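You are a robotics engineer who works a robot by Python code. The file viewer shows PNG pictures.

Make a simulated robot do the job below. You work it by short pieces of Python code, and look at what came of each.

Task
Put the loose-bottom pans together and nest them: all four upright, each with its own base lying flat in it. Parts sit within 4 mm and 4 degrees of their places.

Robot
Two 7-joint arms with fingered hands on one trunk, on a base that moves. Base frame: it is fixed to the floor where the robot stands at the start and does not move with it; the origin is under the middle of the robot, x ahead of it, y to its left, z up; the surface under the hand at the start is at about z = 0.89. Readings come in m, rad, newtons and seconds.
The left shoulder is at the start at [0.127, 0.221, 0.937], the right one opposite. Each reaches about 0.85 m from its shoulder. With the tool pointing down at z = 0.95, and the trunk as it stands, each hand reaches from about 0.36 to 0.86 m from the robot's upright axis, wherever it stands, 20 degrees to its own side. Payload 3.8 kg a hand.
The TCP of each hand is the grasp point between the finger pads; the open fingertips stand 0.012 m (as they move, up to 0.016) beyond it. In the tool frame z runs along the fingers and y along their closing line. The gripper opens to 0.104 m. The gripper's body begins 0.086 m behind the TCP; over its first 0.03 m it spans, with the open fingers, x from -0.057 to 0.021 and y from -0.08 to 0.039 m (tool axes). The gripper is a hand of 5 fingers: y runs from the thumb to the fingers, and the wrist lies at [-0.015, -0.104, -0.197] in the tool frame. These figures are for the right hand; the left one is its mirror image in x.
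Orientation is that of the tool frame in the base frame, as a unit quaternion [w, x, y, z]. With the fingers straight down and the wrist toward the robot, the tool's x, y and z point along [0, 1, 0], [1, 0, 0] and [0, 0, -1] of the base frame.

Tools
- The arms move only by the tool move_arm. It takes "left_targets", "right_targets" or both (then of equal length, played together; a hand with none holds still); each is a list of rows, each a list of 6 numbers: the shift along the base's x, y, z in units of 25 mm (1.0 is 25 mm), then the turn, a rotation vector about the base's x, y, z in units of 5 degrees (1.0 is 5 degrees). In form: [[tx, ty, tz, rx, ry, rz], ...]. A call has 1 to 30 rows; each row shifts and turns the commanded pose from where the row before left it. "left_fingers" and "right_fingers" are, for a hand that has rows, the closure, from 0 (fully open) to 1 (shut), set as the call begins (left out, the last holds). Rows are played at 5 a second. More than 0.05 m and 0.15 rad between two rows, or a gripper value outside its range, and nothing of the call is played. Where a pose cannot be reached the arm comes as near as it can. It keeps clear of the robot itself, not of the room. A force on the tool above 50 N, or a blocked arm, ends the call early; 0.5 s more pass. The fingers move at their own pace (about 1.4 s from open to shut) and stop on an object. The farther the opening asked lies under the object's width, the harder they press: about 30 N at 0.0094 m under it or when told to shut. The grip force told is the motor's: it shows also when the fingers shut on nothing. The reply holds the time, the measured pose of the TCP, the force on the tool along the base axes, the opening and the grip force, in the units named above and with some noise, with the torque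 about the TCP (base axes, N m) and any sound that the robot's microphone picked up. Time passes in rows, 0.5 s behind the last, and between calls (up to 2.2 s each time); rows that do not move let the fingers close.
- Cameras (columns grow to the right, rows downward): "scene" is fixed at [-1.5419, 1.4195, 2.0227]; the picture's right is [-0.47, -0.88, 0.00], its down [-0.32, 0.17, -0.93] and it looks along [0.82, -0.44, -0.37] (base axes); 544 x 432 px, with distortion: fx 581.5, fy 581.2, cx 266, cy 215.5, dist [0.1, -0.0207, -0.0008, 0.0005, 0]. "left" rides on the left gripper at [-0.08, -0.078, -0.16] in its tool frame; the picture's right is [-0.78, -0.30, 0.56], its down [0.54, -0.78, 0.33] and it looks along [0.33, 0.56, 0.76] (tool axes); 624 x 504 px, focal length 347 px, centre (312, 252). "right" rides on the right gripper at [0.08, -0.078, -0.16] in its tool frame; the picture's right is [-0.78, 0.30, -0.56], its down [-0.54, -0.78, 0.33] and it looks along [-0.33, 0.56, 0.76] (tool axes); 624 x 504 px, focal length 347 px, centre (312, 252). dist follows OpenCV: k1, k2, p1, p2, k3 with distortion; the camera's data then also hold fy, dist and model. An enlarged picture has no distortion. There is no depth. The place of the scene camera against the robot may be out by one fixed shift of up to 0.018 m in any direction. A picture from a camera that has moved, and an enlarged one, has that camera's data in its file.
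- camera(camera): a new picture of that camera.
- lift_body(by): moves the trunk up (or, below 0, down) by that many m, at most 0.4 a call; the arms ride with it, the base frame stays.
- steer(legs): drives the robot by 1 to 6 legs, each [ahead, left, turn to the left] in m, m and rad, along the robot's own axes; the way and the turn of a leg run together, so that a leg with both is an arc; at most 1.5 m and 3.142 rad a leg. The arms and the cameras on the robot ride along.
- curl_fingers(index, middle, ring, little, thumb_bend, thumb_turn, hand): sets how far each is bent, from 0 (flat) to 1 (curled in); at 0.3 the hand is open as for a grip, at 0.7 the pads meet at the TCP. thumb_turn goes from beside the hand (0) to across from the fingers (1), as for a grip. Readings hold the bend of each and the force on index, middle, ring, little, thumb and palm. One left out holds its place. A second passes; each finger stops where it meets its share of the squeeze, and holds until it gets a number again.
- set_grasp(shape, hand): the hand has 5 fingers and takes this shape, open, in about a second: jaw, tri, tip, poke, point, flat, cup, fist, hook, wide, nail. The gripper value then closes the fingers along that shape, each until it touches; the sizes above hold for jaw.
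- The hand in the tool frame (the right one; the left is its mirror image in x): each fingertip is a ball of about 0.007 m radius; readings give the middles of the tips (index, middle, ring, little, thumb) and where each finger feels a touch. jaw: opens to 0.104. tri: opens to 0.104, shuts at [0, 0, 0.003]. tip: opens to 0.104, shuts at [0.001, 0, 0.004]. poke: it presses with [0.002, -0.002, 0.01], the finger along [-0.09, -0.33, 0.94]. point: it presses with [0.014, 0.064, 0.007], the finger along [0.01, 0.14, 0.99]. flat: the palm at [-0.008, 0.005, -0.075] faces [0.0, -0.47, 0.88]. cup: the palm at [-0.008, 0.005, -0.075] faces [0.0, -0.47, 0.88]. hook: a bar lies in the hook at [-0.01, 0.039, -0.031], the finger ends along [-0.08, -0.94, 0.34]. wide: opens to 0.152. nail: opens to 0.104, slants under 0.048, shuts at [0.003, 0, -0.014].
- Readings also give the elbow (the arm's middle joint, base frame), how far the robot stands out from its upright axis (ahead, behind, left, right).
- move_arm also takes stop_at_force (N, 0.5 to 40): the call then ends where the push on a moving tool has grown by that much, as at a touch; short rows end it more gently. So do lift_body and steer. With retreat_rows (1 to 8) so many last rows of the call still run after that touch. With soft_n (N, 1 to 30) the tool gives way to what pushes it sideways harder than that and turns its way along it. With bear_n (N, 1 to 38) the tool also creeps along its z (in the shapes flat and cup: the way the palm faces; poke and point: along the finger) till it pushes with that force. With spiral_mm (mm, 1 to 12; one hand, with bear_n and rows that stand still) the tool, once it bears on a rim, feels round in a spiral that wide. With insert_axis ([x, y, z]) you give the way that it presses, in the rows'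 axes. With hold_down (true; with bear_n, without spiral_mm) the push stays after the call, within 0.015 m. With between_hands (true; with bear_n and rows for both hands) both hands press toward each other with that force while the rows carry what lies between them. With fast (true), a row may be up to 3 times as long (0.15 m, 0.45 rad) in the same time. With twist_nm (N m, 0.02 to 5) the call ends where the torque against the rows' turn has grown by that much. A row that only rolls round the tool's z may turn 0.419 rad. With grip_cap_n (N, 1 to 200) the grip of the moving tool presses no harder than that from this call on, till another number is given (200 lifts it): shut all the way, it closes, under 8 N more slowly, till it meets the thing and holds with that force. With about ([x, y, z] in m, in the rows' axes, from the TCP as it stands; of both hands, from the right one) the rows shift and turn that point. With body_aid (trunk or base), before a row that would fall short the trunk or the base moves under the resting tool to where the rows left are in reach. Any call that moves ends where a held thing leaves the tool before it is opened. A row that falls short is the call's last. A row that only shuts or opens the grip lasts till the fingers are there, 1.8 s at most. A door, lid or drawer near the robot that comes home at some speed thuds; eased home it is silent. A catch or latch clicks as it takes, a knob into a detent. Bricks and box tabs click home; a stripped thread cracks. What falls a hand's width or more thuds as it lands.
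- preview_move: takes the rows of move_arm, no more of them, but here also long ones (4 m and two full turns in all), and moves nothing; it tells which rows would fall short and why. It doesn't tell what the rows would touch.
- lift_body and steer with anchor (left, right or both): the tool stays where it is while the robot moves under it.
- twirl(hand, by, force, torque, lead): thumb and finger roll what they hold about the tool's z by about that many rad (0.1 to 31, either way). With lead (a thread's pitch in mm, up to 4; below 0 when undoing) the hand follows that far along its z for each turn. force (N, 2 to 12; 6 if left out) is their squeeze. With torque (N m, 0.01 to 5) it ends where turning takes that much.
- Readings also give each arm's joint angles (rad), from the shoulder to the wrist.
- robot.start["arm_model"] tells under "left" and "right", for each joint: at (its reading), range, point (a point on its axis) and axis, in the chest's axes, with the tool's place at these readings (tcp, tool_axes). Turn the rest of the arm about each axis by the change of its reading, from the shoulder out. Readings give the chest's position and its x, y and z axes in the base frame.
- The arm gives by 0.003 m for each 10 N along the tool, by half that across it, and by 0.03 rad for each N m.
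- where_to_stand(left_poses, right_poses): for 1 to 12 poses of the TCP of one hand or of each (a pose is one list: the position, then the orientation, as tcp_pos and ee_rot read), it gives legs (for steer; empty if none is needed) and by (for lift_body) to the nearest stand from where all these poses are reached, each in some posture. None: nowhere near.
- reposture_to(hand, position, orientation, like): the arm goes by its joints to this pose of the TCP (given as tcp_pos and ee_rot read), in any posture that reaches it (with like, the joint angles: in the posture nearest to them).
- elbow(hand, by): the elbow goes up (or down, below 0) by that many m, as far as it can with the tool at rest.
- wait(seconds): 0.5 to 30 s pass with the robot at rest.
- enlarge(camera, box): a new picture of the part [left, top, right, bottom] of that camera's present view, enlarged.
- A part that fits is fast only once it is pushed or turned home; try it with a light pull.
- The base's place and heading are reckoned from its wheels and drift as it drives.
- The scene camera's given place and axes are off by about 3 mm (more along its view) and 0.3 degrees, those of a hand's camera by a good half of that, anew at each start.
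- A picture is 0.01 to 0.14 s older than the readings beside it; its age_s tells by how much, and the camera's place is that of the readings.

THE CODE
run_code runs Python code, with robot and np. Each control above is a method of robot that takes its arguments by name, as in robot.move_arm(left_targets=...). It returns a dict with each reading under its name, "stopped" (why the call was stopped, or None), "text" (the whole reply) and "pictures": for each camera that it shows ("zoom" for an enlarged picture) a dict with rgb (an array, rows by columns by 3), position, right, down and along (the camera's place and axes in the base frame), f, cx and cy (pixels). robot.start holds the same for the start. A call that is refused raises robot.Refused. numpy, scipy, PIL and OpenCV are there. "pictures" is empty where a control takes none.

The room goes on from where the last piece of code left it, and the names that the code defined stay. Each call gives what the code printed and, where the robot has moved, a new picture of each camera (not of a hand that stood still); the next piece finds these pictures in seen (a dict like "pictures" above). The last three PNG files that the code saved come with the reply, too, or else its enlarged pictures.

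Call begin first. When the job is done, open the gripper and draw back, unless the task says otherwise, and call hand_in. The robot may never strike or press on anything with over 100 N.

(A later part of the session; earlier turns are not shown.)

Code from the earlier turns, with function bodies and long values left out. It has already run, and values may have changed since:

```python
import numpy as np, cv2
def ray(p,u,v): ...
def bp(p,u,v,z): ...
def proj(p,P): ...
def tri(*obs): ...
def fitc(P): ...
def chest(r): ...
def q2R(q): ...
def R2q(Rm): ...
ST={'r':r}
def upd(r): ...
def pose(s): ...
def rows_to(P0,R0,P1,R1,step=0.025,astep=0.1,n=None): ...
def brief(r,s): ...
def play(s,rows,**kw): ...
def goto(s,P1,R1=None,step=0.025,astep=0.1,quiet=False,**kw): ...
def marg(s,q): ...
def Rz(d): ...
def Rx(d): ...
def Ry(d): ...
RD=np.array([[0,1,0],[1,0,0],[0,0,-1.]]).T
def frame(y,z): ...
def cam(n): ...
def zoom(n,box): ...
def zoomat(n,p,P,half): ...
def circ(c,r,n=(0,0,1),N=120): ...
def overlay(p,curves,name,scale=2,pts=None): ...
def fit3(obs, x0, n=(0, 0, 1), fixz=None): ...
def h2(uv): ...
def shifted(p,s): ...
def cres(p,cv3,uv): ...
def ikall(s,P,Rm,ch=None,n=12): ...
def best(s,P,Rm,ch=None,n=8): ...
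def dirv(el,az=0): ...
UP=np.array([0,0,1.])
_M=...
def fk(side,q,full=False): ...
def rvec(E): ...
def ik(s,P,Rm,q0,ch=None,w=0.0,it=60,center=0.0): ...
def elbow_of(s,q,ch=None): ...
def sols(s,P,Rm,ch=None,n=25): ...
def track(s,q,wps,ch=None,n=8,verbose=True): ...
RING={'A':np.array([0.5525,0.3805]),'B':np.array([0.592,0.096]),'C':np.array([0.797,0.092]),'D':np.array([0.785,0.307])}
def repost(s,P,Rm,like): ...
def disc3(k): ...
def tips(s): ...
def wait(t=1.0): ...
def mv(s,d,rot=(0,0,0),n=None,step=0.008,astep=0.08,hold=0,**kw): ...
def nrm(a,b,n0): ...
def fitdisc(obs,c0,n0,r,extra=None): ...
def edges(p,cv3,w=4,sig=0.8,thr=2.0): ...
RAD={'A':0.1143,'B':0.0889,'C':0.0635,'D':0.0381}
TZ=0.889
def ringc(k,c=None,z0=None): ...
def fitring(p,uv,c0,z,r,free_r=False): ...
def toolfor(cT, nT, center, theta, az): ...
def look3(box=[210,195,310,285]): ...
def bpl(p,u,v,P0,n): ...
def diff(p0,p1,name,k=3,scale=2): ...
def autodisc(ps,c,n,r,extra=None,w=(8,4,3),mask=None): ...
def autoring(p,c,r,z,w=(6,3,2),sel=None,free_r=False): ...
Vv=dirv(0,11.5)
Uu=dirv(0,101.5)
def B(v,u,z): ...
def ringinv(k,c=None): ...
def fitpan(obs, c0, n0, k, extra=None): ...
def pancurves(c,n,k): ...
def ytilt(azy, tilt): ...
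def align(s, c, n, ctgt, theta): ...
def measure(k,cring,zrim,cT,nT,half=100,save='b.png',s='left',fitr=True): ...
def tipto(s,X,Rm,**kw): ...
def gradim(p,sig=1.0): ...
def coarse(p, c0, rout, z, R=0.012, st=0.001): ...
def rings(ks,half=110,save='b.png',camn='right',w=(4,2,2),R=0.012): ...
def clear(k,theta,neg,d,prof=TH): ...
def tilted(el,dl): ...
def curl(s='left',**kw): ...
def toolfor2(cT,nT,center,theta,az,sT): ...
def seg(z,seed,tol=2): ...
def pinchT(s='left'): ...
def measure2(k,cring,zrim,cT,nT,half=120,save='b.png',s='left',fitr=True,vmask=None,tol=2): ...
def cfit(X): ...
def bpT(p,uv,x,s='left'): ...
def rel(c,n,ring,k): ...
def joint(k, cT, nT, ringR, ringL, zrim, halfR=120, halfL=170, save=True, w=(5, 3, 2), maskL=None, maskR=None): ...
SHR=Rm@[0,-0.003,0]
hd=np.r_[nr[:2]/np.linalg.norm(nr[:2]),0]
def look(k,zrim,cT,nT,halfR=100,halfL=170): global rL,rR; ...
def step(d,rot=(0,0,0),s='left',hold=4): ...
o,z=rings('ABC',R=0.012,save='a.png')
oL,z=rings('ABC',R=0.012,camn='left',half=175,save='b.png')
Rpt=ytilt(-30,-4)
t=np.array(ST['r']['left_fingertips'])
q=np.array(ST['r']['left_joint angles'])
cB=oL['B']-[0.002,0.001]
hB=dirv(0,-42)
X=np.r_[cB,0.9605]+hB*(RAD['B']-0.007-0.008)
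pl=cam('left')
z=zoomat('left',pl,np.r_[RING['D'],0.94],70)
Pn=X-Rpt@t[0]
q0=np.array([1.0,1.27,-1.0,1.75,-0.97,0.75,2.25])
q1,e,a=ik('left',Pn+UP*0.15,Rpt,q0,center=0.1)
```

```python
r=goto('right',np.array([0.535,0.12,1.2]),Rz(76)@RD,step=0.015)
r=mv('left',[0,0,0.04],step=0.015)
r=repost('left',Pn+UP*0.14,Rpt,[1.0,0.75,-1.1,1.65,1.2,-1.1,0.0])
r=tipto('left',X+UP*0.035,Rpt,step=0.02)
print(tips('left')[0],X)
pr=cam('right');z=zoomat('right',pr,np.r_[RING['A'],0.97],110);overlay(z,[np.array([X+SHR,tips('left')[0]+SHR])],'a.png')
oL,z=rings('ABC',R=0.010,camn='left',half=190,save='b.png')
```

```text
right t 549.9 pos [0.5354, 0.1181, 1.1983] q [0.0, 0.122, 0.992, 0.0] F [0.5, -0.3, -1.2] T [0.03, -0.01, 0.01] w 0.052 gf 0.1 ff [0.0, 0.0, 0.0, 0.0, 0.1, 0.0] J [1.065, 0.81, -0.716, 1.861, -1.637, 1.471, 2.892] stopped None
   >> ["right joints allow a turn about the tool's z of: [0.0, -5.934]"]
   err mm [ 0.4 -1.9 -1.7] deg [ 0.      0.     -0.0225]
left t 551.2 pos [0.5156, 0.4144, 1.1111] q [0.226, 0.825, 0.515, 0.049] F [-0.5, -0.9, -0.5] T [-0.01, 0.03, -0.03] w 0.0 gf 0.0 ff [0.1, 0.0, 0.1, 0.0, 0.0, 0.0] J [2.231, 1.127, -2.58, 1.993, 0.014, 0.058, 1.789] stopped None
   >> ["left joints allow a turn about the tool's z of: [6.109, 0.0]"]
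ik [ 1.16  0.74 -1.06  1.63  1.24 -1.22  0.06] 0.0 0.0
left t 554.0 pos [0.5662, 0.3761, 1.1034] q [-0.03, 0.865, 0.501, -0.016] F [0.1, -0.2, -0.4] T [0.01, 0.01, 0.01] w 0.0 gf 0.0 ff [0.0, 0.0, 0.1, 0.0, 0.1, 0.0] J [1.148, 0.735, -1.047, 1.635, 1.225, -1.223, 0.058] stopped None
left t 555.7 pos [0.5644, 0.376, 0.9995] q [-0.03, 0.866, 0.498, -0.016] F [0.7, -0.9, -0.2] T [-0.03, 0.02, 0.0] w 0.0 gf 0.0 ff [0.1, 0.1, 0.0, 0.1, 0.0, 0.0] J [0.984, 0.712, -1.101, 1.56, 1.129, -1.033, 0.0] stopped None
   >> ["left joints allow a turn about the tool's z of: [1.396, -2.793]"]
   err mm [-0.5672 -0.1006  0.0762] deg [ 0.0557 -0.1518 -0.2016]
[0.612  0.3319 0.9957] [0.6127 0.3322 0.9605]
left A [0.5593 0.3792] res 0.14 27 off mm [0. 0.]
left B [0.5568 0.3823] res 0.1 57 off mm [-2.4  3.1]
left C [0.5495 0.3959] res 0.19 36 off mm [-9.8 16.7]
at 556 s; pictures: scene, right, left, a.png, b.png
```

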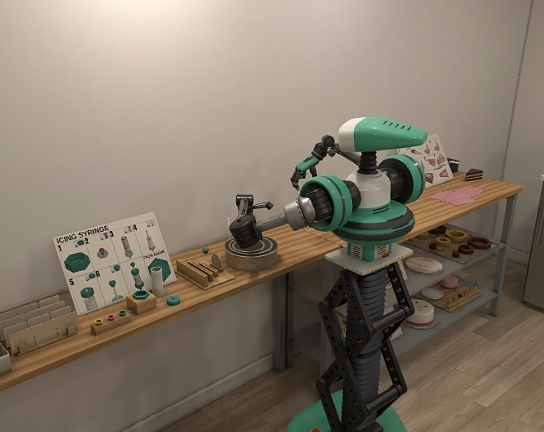

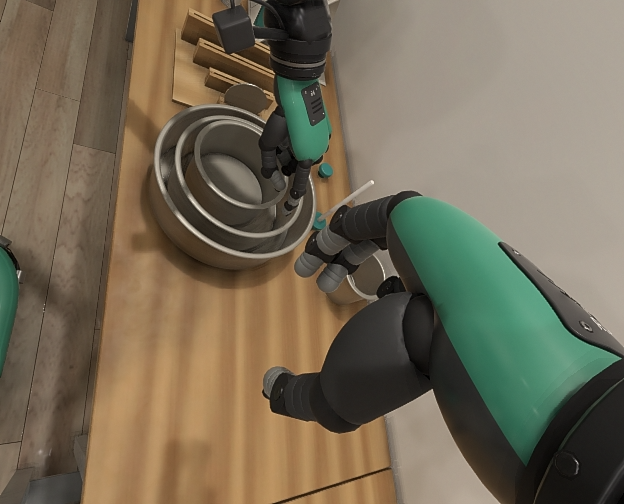

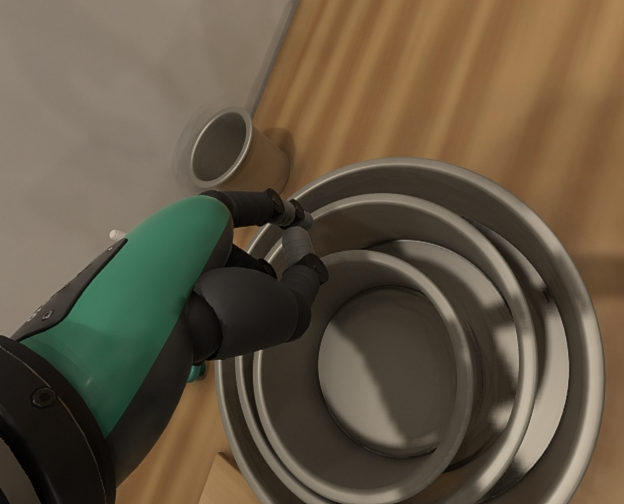

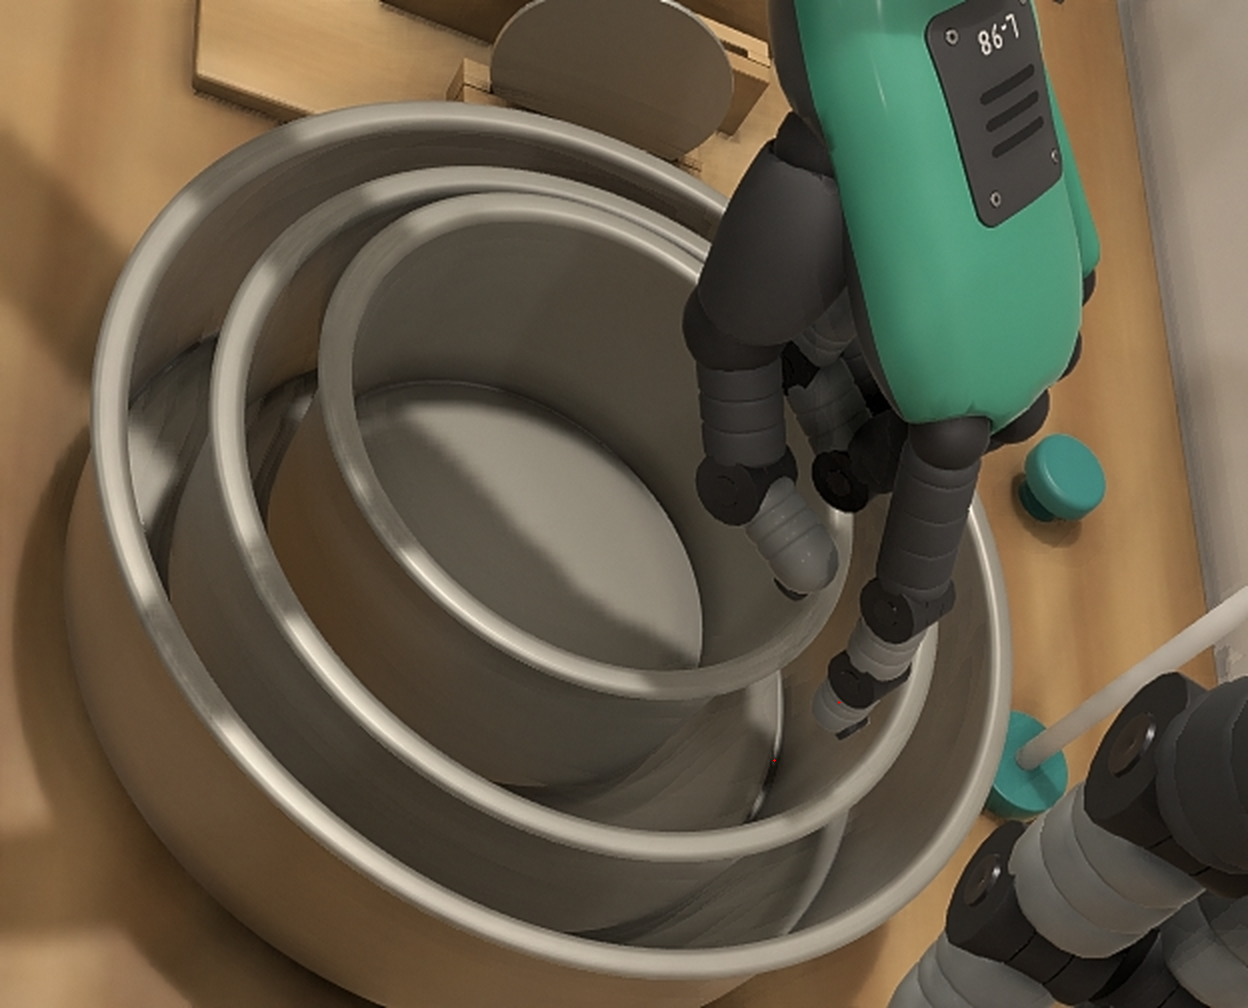

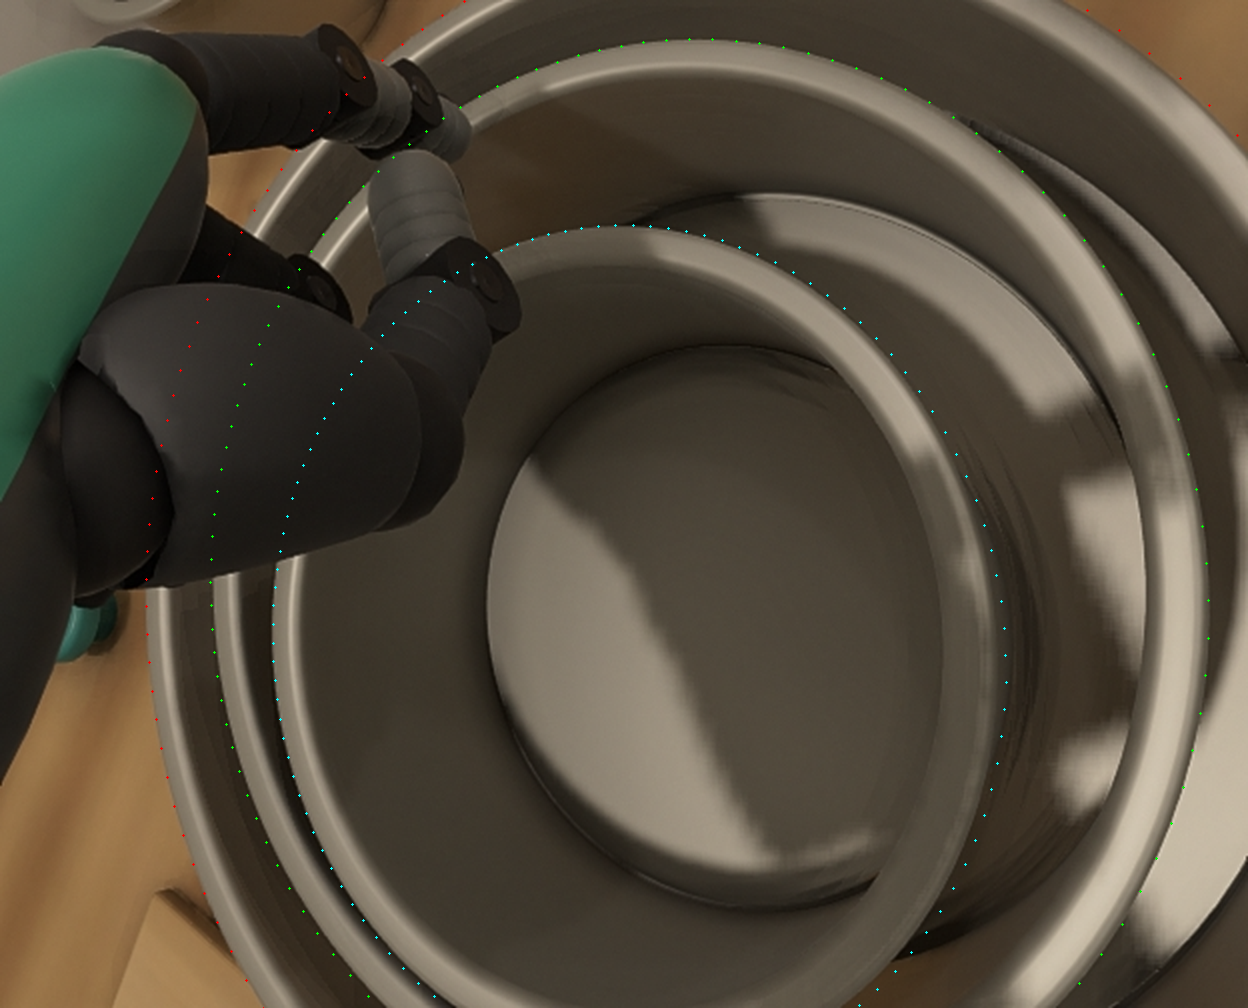

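```python
def nudge(k,c,d,ztip=None,gap=0.005,Rm=None,outside=False,thr=0.4,s='left',up=0.03):
    Rm=Rpt if Rm is None else Rm
    d=np.r_[d,0.];L=np.linalg.norm(d);h=d/L;zt=(0.9655+0.004*'ABCD'.index(k)-0.009) if ztip is None else ztip
    X=np.r_[c,zt]+h*((RAD[k]-0.007-gap) if not outside else -(RAD[k]+0.008+0.007+gap))
    tipto(s,np.r_[X[:2],0.9755+up],Rm,step=0.015,quiet=True)
    r=tipto(s,X,Rm,step=0.006,quiet=True,stop_at_force=3)
    if r['stopped'] or max(r[s+'_finger forces'])>0.6:
        print('touch on the way down',r[s+'_finger forces'],r['stopped'],tips(s)[0]);mv(s,[0,0,0.03]);return
    hit=False
    for i in range(int(gap*1000)+8):
        r=play(s,[list(map(float,np.r_[h*0.001/0.025,0,0,0])),[0]*6])
        if r[s+'_finger forces'][0]>thr:hit=True;break
    print('contact after',i+1,'mm',hit,r[s+'_finger forces'],'tip radial',(tips(s)[0][:2]-c)@h[:2])
    if hit and L>0.0008:
        n=max(1,int(L/0.0015));r=play(s,[list(map(float,np.r_[h*(L-0.0005)/n/0.025,0,0,0]))]*n+[[0]*6]);print(r[s+'_finger forces'])
    play(s,[list(map(float,np.r_[-h*0.0015/0.025,0,0,0]))]*2)
    play(s,[[0,0,0.3,0,0,0]]*6)
nudge('B',np.array([0.5568,0.3823]),np.array([0.0024,-0.0027]),gap=0.007)
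o,z=rings('ABC',R=0.008,save='a.png');RING.update(o)
```

```text
contact after 6 mm True [0.6, 0.0, 0.0, 0.0, 0.0, 0.0] tip radial 0.08023127794104865
[1.6, 0.0, 0.1, 0.0, 0.0, 0.0]
right A [0.5537 0.3786] res 0.14 95 off mm [0. 0.]
right B [0.5526 0.3798] res 0.14 91 off mm [-1.2  1.2]
right C [0.5462 0.3928] res 0.14 90 off mm [-7.6 14.1]
at 565 s; pictures: scene, left, a.png
```

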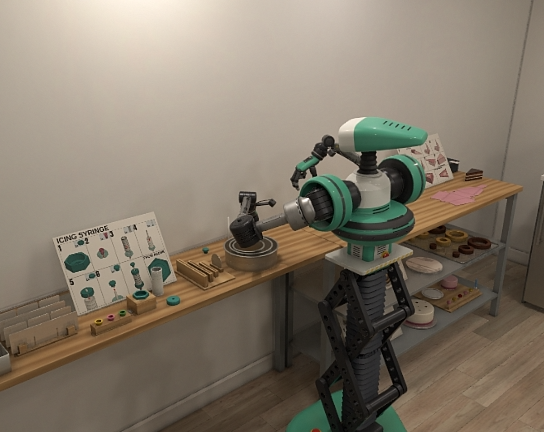

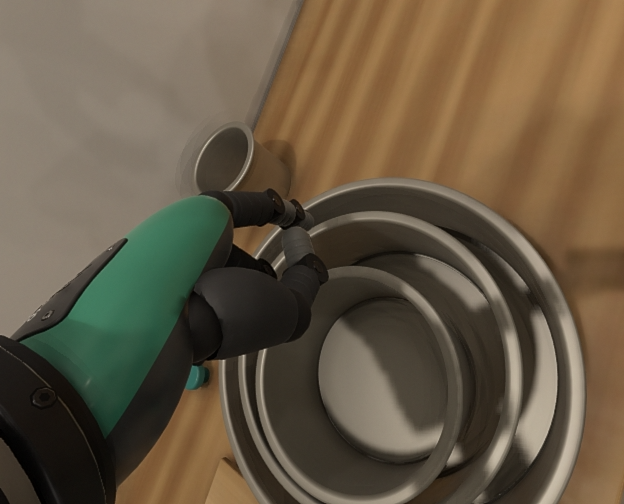

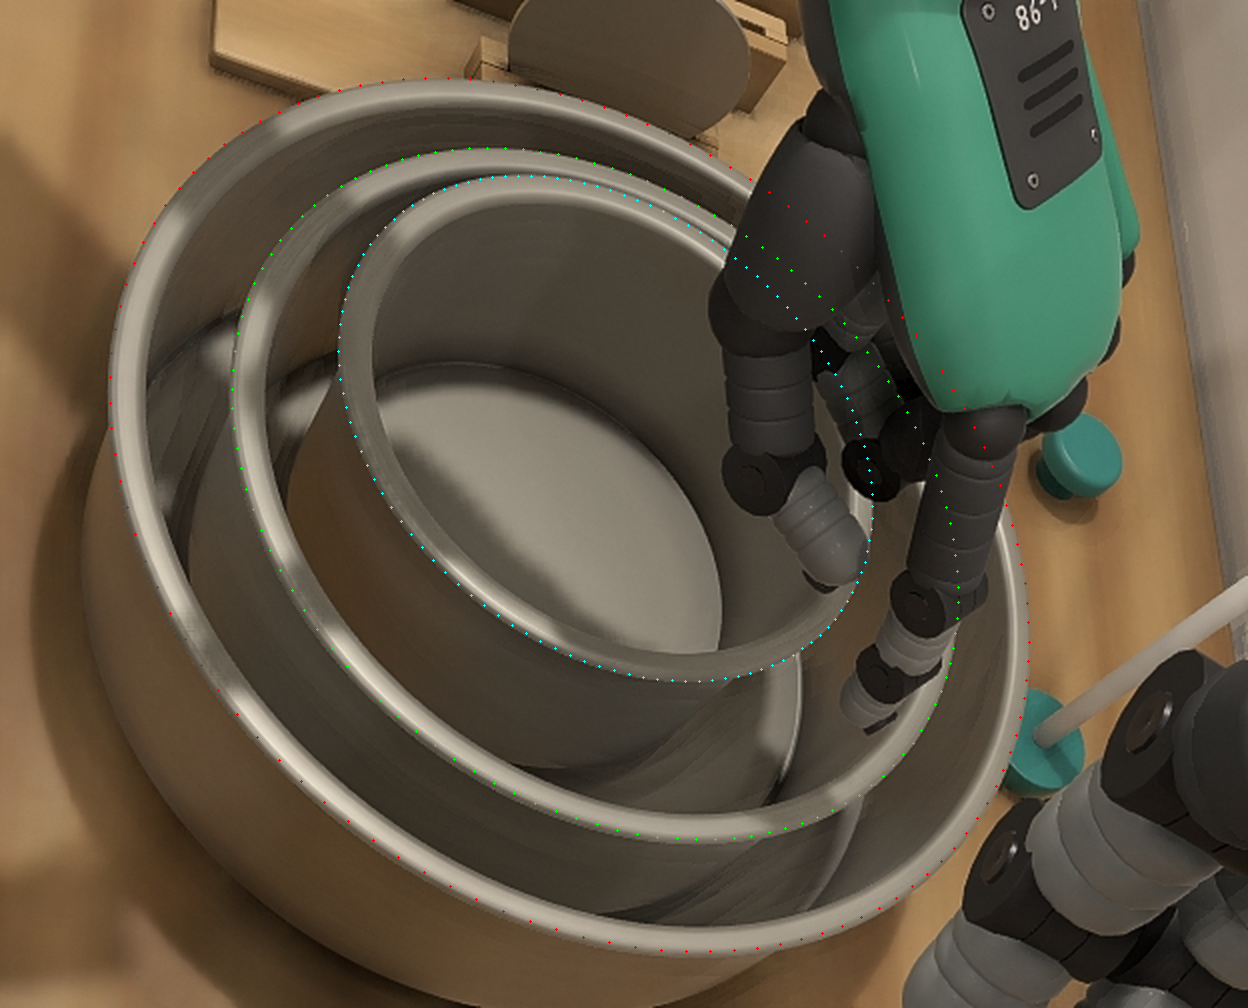

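```python
nudge('B',np.array([0.5578,0.3812]),np.array([0.0023,-0.0025]),gap=0.006)
o,z=rings('ABC',R=0.008,save=None);RING.update(o)
LR=np.array([0.0045,0.002])
d=(o['A']+o['B'])/2-o['C']
nudge('C',o['C']+LR,d,gap=0.006)
o,z=rings('ABC',R=0.018,save='a.png');RING.update(o)
```

```text
contact after 6 mm True [0.5, 0.0, 0.1, 0.1, 0.0, 0.0] tip radial 0.08208445466240898
[1.3, 0.1, 0.1, 0.0, 0.0, 0.0]
right A [0.5543 0.3782] res 0.15 95 off mm [0. 0.]
right B [0.5548 0.3775] res 0.15 97 off mm [ 0.5 -0.7]
right C [0.5484 0.3907] res 0.14 97 off mm [-5.9 12.5]
contact after 7 mm True [0.7, 0.1, 0.0, 0.1, 0.1, 0.0] tip radial 0.05697719476718436
[0.7, 0.1, 0.0, 0.0, 0.0, 0.1]
right A [0.5543 0.3782] res 0.15 93 off mm [0. 0.]
right B [0.5562 0.3744] res 0.15 97 off mm [ 2.  -3.8]
right C [0.5551 0.3771] res 0.13 74 off mm [ 0.9 -1.1]
at 586 s; pictures: scene, left, a.png
```

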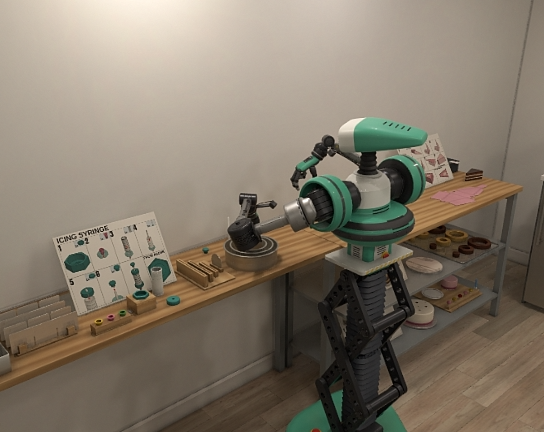

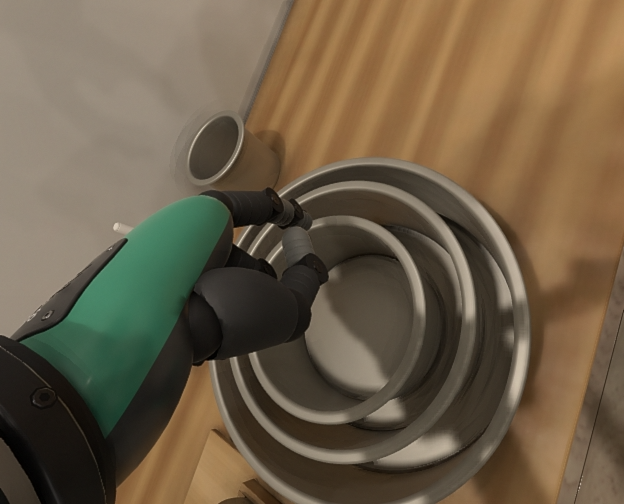

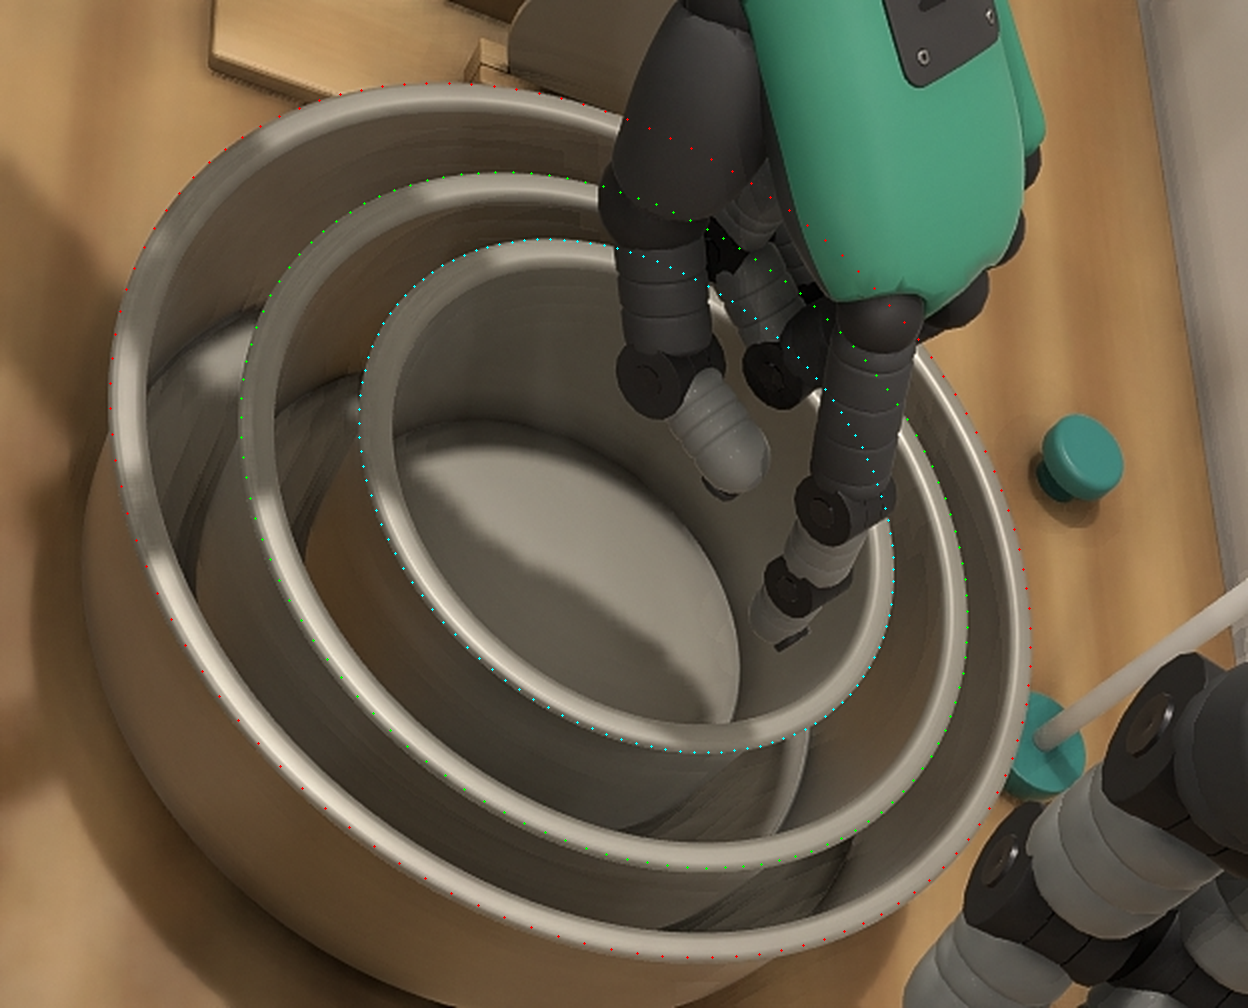

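```python
r=mv('left',[0,0,0.05],step=0.015)
pl=cam('left');z=zoomat('left',pl,np.r_[RING['D'],0.94],70)
c0=coarse(z,RING['D']+LR,RAD['D']+0.008,0.9635,R=0.012);x=autoring(z,c0,RAD['D']+0.008,0.9635,w=(4,2,2));print(x);cD=x[0]
overlay(z,[circ(np.r_[cD,0.9635],RAD['D']+0.008),circ(np.r_[cD,TZ],RAD['D']+0.001)],'a.png')
print('bench v,u',cD@Vv[:2],cD@Uu[:2])
q=np.array(ST['r']['left_joint angles']);c_,C_=chest(ST['r'])
for az in (-25,-10,10):
  for dz in (0,-0.1):
    Rg=ytilt(az,8);h=dirv(0,az);Pg=np.r_[cD,0.965-0.017]-h*0.039
    print(az,dz);track('left',q,[(Pg+UP*0.08,Rg),(Pg,Rg)],ch=(c_+[0,0,dz],C_))
```

```text
left t 587.1 pos [0.535, 0.3745, 1.0637] q [-0.029, 0.867, 0.498, -0.018] F [-0.3, 0.2, 0.1] T [-0.02, -0.01, -0.01] w 0.0961 gf 0.0 ff [0.0, 0.0, 0.1, 0.1, 0.1, 0.0] J [1.028, 0.81, -1.038, 1.754, 1.175, -1.166, 0.087] stopped None
   >> ["left joints allow a turn about the tool's z of: [1.92, -3.142]"]
(array([0.7905, 0.308 ]), 0.0461, np.float64(0.16693080068678082), 39)
bench v,u 0.8360403449670676 0.14418946754321227
-25 0
    [ 1.33 -0.08 -0.95  0.19  1.33 -0.74 -0.62] marg 0.16 err 0.0012 jump 0.53 elb [0.3183 0.3803 1.2702]
    [ 1.22 -0.13 -1.26  0.06  1.77 -0.6  -0.81] marg 0.03 err 0.0804 jump 0.1 elb [0.3088 0.3589 1.2333]
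-25 -0.1
    [ 1.4   0.08 -1.01  0.54  1.24 -0.93 -0.33] marg 0.48 err 0.0 jump 0.29 elb [0.3159 0.4254 1.1885]
    [ 1.32 -0.   -1.02  0.35  1.31 -0.78 -0.49] marg 0.32 err 0.0 jump 0.05 elb [0.3158 0.4013 1.1658]
-10 0
    [ 1.23  0.08 -1.11  0.64  0.9  -0.75  0.17] marg 0.48 err 0.0 jump 0.25 elb [0.3051 0.4212 1.2367]
    [ 1.22 -0.16 -1.1   0.13  1.13 -0.5  -0.18] marg 0.1 err 0.0052 jump 0.13 elb [0.3097 0.3525 1.2369]
-10 -0.1
    [ 1.36  0.14 -1.1   0.78  0.94 -0.94  0.22] marg 0.54 err 0.0 jump 0.2 elb [0.3104 0.4403 1.175 ]
    [ 1.27  0.11 -1.16  0.69  0.94 -0.78  0.2 ] marg 0.51 err 0.0 jump 0.02 elb [0.3064 0.4297 1.1465]
10 0
    [ 1.24 -0.01 -1.17  0.65  0.54 -0.89  0.76] marg 0.39 err 0.0 jump 0.28 elb [0.3092 0.3958 1.238 ]
    [ 1.22 -0.26 -1.25  0.12  0.64 -0.57  0.66] marg 0.08 err 0.0047 jump 0.16 elb [0.3063 0.3226 1.237 ]
10 -0.1
    [ 1.38  0.05 -1.17  0.79  0.65 -1.08  0.73] marg 0.45 err 0.0 jump 0.23 elb [0.3163 0.4151 1.1788]
    [ 1.3   0.02 -1.26  0.7   0.63 -0.92  0.79] marg 0.43 err 0.0 jump 0.02 elb [0.3119 0.4053 1.1511]
at 587 s; pictures: scene, left, a.png
```

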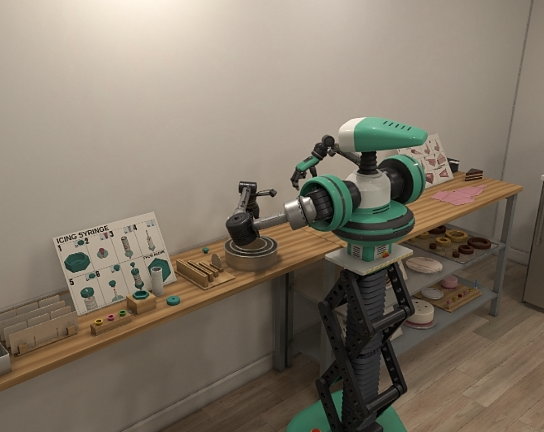

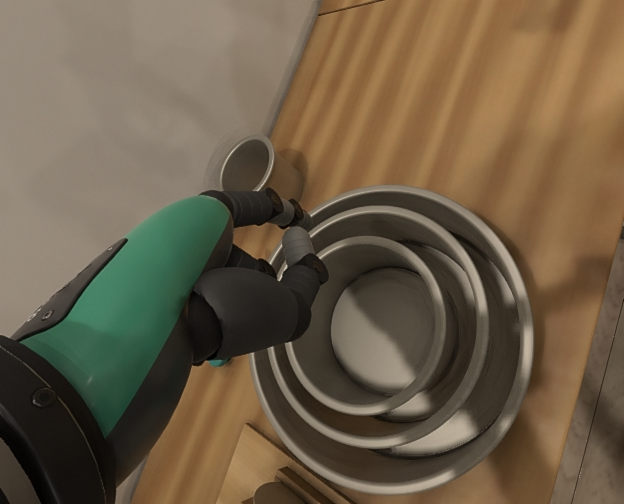

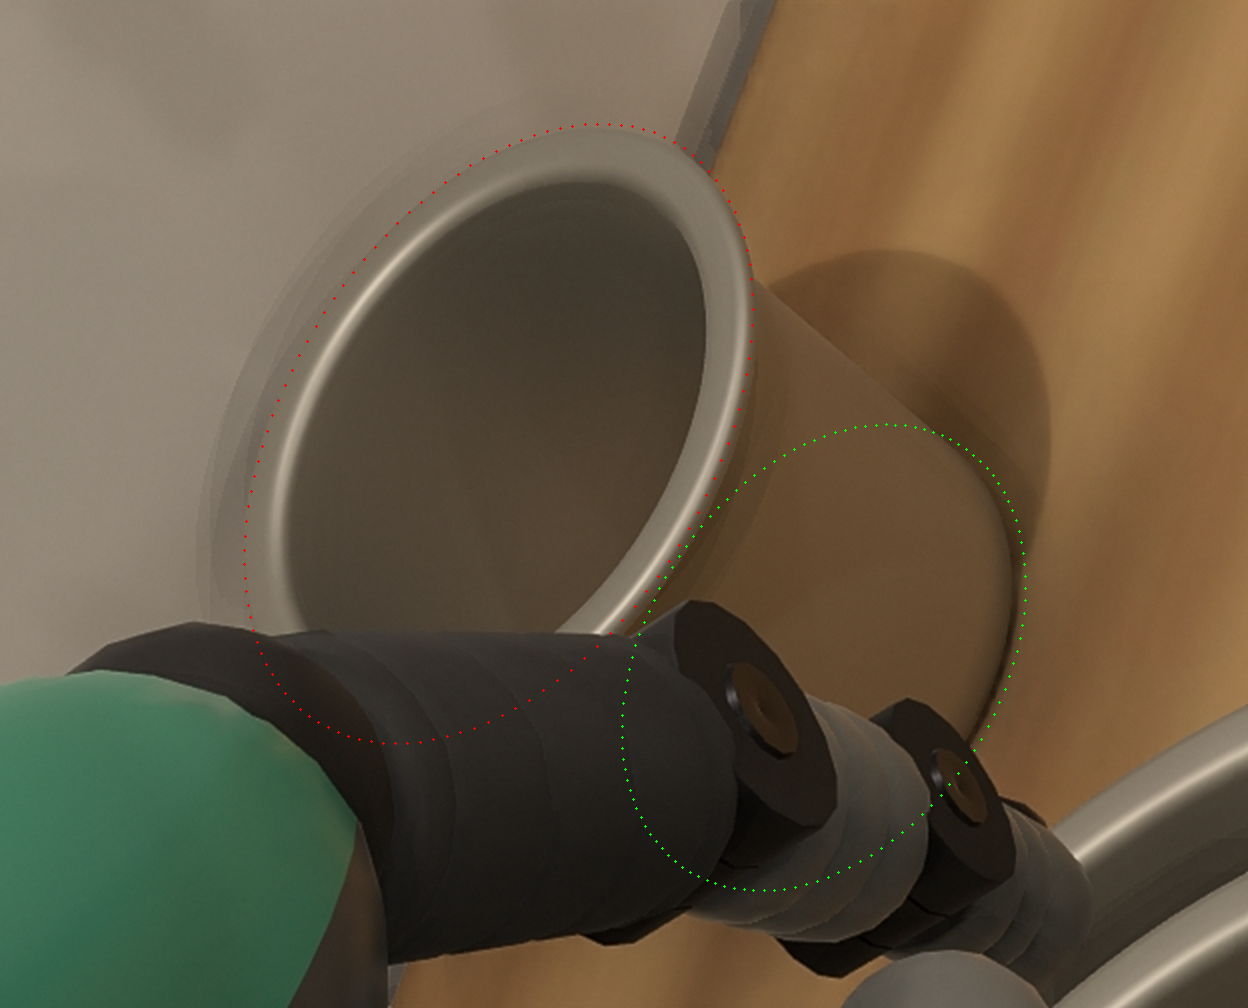

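```python
qR=np.array(ST['r']['right_joint angles'])
PRv=np.array([0.62,0.03,1.17]);RRv=Rz(58)@RD
q2,w=track('right',qR,[(PRv,RRv)])
r=goto('right',PRv,RRv,step=0.02)
r=mv('left',[0,0,0.03],step=0.015)
upd(robot.set_grasp(shape='tri',hand='left'))
r=upd(robot.lift_body(by=-0.1,anchor='both'));brief(r,'left');brief(r,'right');print(r['chest position'])
azD=0;Rg=ytilt(azD,8);hD=dirv(0,azD);Pg=np.r_[cD,0.965-0.017]-hD*0.039
q=np.array(ST['r']['left_joint angles'])
wp=[(np.array([0.66,0.31,1.09]),Rg),(Pg+UP*0.05,Rg)]
q2,w=track('left',q,wp+[(Pg,Rg)])
if w>0.2:
    for P1,R1 in wp:
        r=goto('left',P1,R1,step=0.015,f=0.72)
    pl=cam('left');z=zoomat('left',pl,np.r_[cD,0.95],130)
    c0=coarse(z,cD,RAD['D']+0.008,0.9635,R=0.008);x=autoring(z,c0,RAD['D']+0.008,0.9635,w=(4,2,2));print(x)
    overlay(z,[circ(np.r_[x[0],0.9635],RAD['D']+0.008),circ(np.r_[x[0],TZ],RAD['D']+0.001)],'a.png')
    pr=cam('right');z=zoomat('right',pr,np.r_[cD,0.97],90);overlay(z,[circ(np.r_[cD-LR,0.9635],RAD['D']+0.008),tips('left')-np.r_[LR,0]],'b.png')
```

```text
[ 1.12  0.99 -0.85  1.67 -1.63  1.29  2.89] marg 0.11 err 0.0 jump 0.04 elb [ 0.3307 -0.2584  1.2635]
right t 588.9 pos [0.6204, 0.0284, 1.17] q [-0.001, 0.278, 0.961, 0.001] F [-0.9, -0.1, 0.5] T [-0.02, 0.05, 0.01] w 0.052 gf 0.0 ff [0.1, 0.1, 0.0, 0.0, 0.1, 0.1] J [0.995, 0.922, -0.661, 1.677, -1.723, 1.379, 2.882] stopped None
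   >> ["right joints allow a turn about the tool's z of: [0.0, -1.571]"]
   err mm [ 0.4 -1.6  0. ] deg [ 0.1417  0.0785 -0.2684]
left t 590.4 pos [0.5335, 0.3762, 1.0924] q [-0.029, 0.867, 0.498, -0.018] F [0.0, -0.7, 0.6] T [0.0, 0.0, -0.01] w 0.0961 gf 0.0 ff [0.0, 0.1, 0.0, 0.0, 0.1, 0.1] J [1.072, 0.812, -1.011, 1.77, 1.206, -1.227, 0.098] stopped None
   >> ["left joints allow a turn about the tool's z of: [1.92, -3.316]"]
left t 594.0 pos [0.5338, 0.3755, 1.0948] q [-0.029, 0.867, 0.498, -0.018] F [1.1, 0.8, -0.9] T [0.0, 0.01, 0.01] w 0.0973 gf 0.0 ff [0.0, 0.0, 0.1, 0.0, 0.0, 0.1] J [1.295, 0.801, -0.915, 1.819, 1.326, -1.442, 0.159] stopped None
right t 594.0 pos [0.6196, 0.0296, 1.172] q [-0.001, 0.277, 0.961, 0.001] F [-0.1, 0.0, -0.6] T [0.01, -0.04, 0.02] w 0.052 gf 0.0 ff [0.0, 0.1, 0.1, 0.0, 0.0, 0.1] J [1.274, 0.878, -0.614, 1.653, -1.665, 1.604, 2.964] stopped None
[0.0536, 0.1467, 1.2239]
    [ 1.46  0.48 -1.19  1.54  0.84 -1.3   0.8 ] marg 0.6 err 0.0 jump 0.08 elb [0.2896 0.533  1.1828]
    [ 1.41  0.21 -1.27  0.97  0.81 -0.97  0.64] marg 0.61 err 0.0 jump 0.1 elb [0.3216 0.4599 1.164 ]
    [ 1.34  0.18 -1.29  0.92  0.76 -0.89  0.65] marg 0.59 err 0.0 jump 0.01 elb [0.3185 0.4529 1.1425]
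left t 596.9 pos [0.6626, 0.3089, 1.0885] q [0.046, 0.706, 0.705, 0.05] F [0.3, -0.2, 0.0] T [0.01, -0.01, 0.02] w 0.03 gf 0.1 ff [0.0, 0.0, 0.0, 0.0, 0.0, 0.1] J [1.368, 0.428, -1.065, 1.532, 0.75, -1.363, 0.74] stopped None
   >> ["left joints allow a turn about the tool's z of: [1.571, -1.745]"]
   err mm [ 2.6 -1.1 -1.5] deg [ 0.329   0.2155 -0.0582]
left t 599.2 pos [0.75, 0.3087, 0.9975] q [0.05, 0.704, 0.706, 0.051] F [-0.9, -0.6, 0.0] T [0.0, 0.01, -0.01] w 0.03 gf 0.1 ff [0.0, 0.0, 0.0, 0.1, 0.0, 0.0] J [1.339, 0.188, -1.127, 0.988, 0.702, -1.025, 0.588] stopped None
   >> ["left joints allow a turn about the tool's z of: [0.873, -0.873]"]
   err mm [-1.5098  0.7255 -0.5   ] deg [ 0.0696 -0.1943  0.1674]
(array([0.7908, 0.3095]), 0.0461, np.float64(0.15812345087834162), 77)
at 599 s; pictures: scene, right, left, a.png, b.png
```

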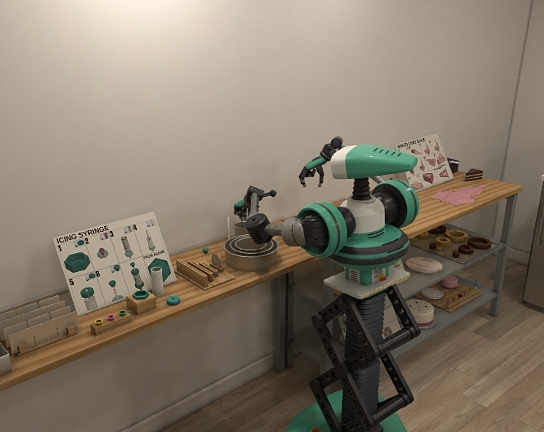

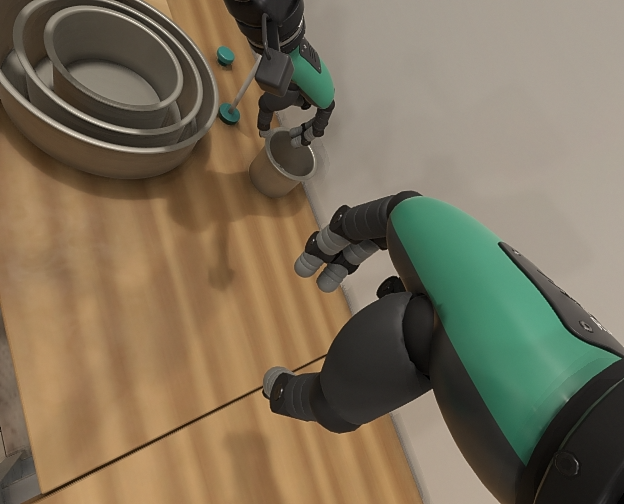

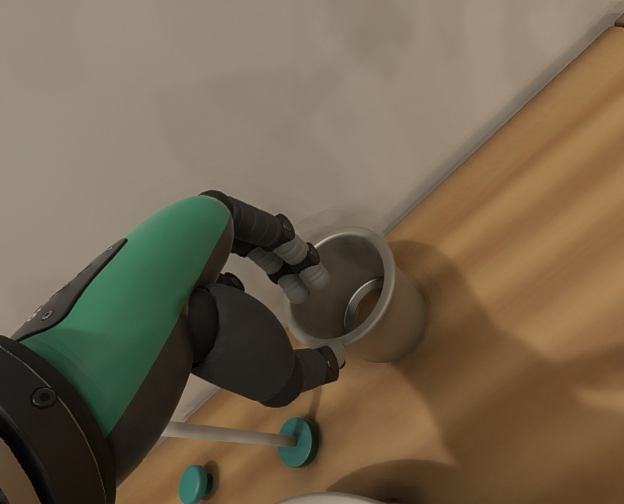

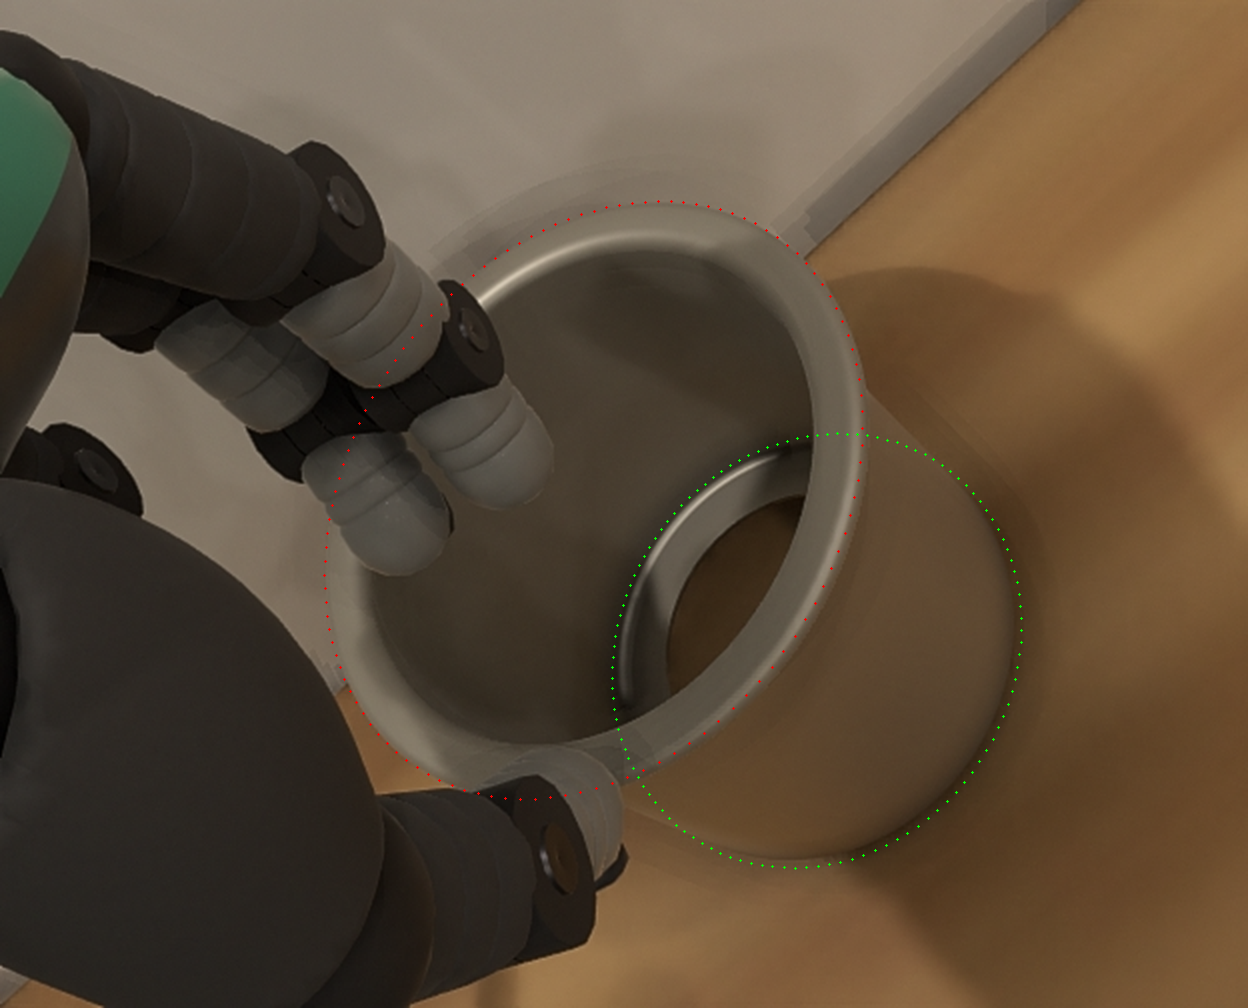

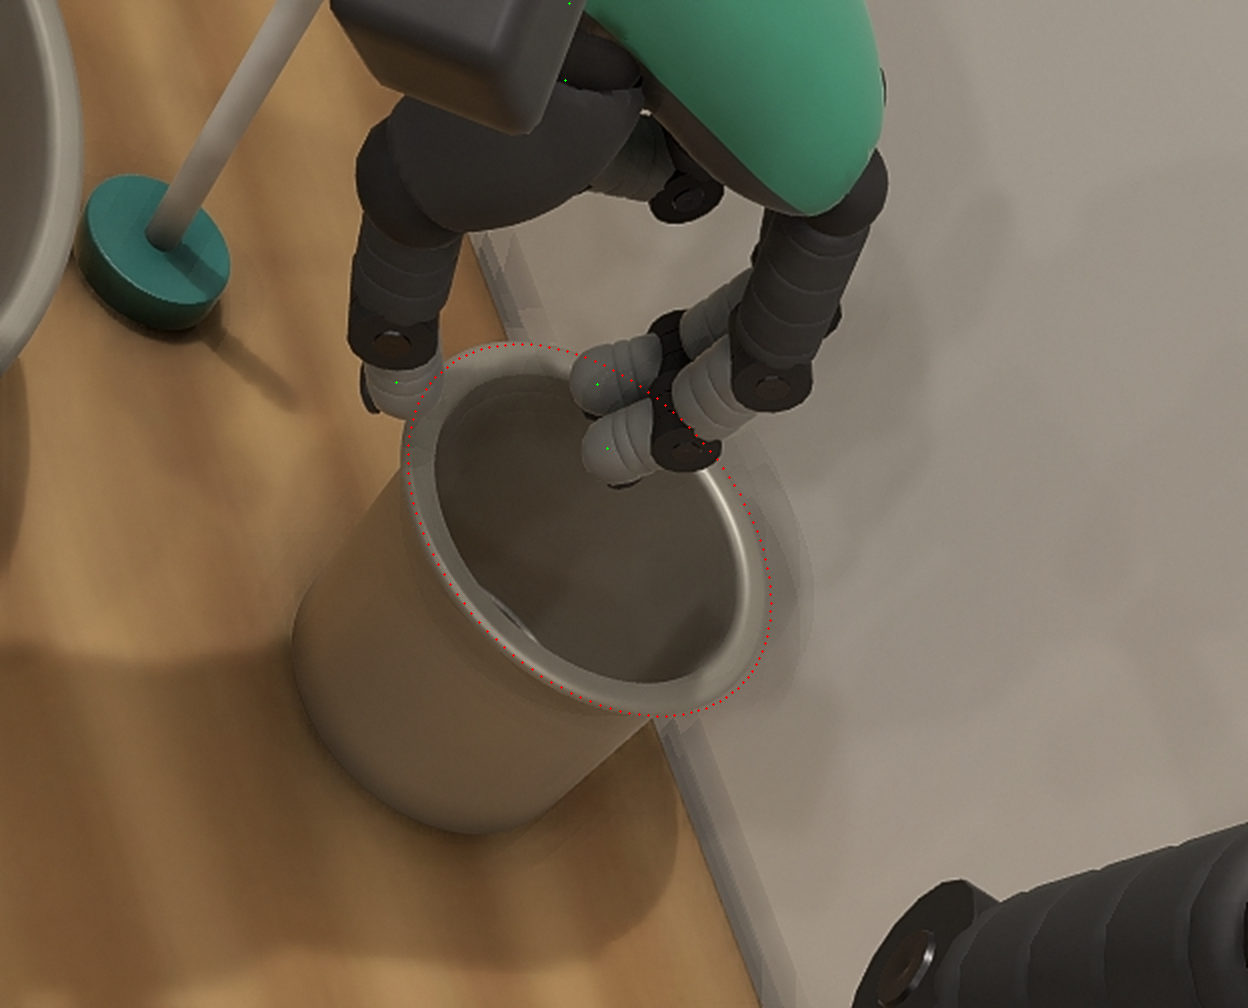

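```python
cD=np.array([0.7905,0.3090]);Pg=np.r_[cD,0.965-0.018]-hD*0.040+[0,-0.001,0]
r=goto('left',Pg,Rg,step=0.005,stop_at_force=3)
if not r['stopped']:
    r=play('left',[[0]*6]*7,f=1.0);brief(r,'left');print(r['left_fingertips'],r['left_touch'])
pl=cam('left');z=zoomat('left',pl,np.r_[cD,0.95],150);overlay(z,[circ(np.r_[cD,0.9635],RAD['D']+0.008),circ(np.r_[cD,TZ],RAD['D']+0.001)],'a.png')
pr=cam('right');z=zoomat('right',pr,np.r_[cD,0.95],70);overlay(z,[circ(np.r_[cD-LR,0.9635],RAD['D']+0.008),tips('left')-np.r_[LR,0]],'b.png')
```

```text
left t 601.8 pos [0.7494, 0.3074, 0.9465] q [0.05, 0.704, 0.706, 0.051] F [0.1, 0.8, -0.7] T [0.0, -0.01, -0.01] w 0.03 gf 0.2 ff [0.0, 0.0, 0.0, 0.0, 0.1, 0.0] J [1.265, 0.166, -1.145, 0.934, 0.649, -0.934, 0.602] stopped None
   >> ["left joints allow a turn about the tool's z of: [0.698, -0.873]"]
   err mm [-1.1 -0.6 -0.5] deg [ 0.0696 -0.1943  0.1674]
left t 604.5 pos [0.7492, 0.3071, 0.9457] q [0.05, 0.704, 0.706, 0.051] F [-0.4, -0.5, 0.1] T [-0.02, 0.01, 0.0] w 0.0001 gf 20.4 ff [9.1, 10.4, 0.1, 0.0, 20.1, 0.1] J [1.267, 0.164, -1.145, 0.93, 0.649, -0.932, 0.602] stopped None
   >> ["left joints allow a turn about the tool's z of: [0.698, -0.873]"]
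[[-0.0086, 0.0045, 0.0035], [0.0077, 0.0036, 0.0045], [0.0248, -0.0059, -0.0642], [0.0368, -0.0054, -0.0693], [-0.0005, -0.0063, 0.0019]] [[-0.0089, 0.0012, 0.0027], [0.008, 0.0002, 0.0023], None, None, [-0.0008, -0.0032, 0.0028]]
at 605 s; pictures: scene, left, a.png, b.png
```

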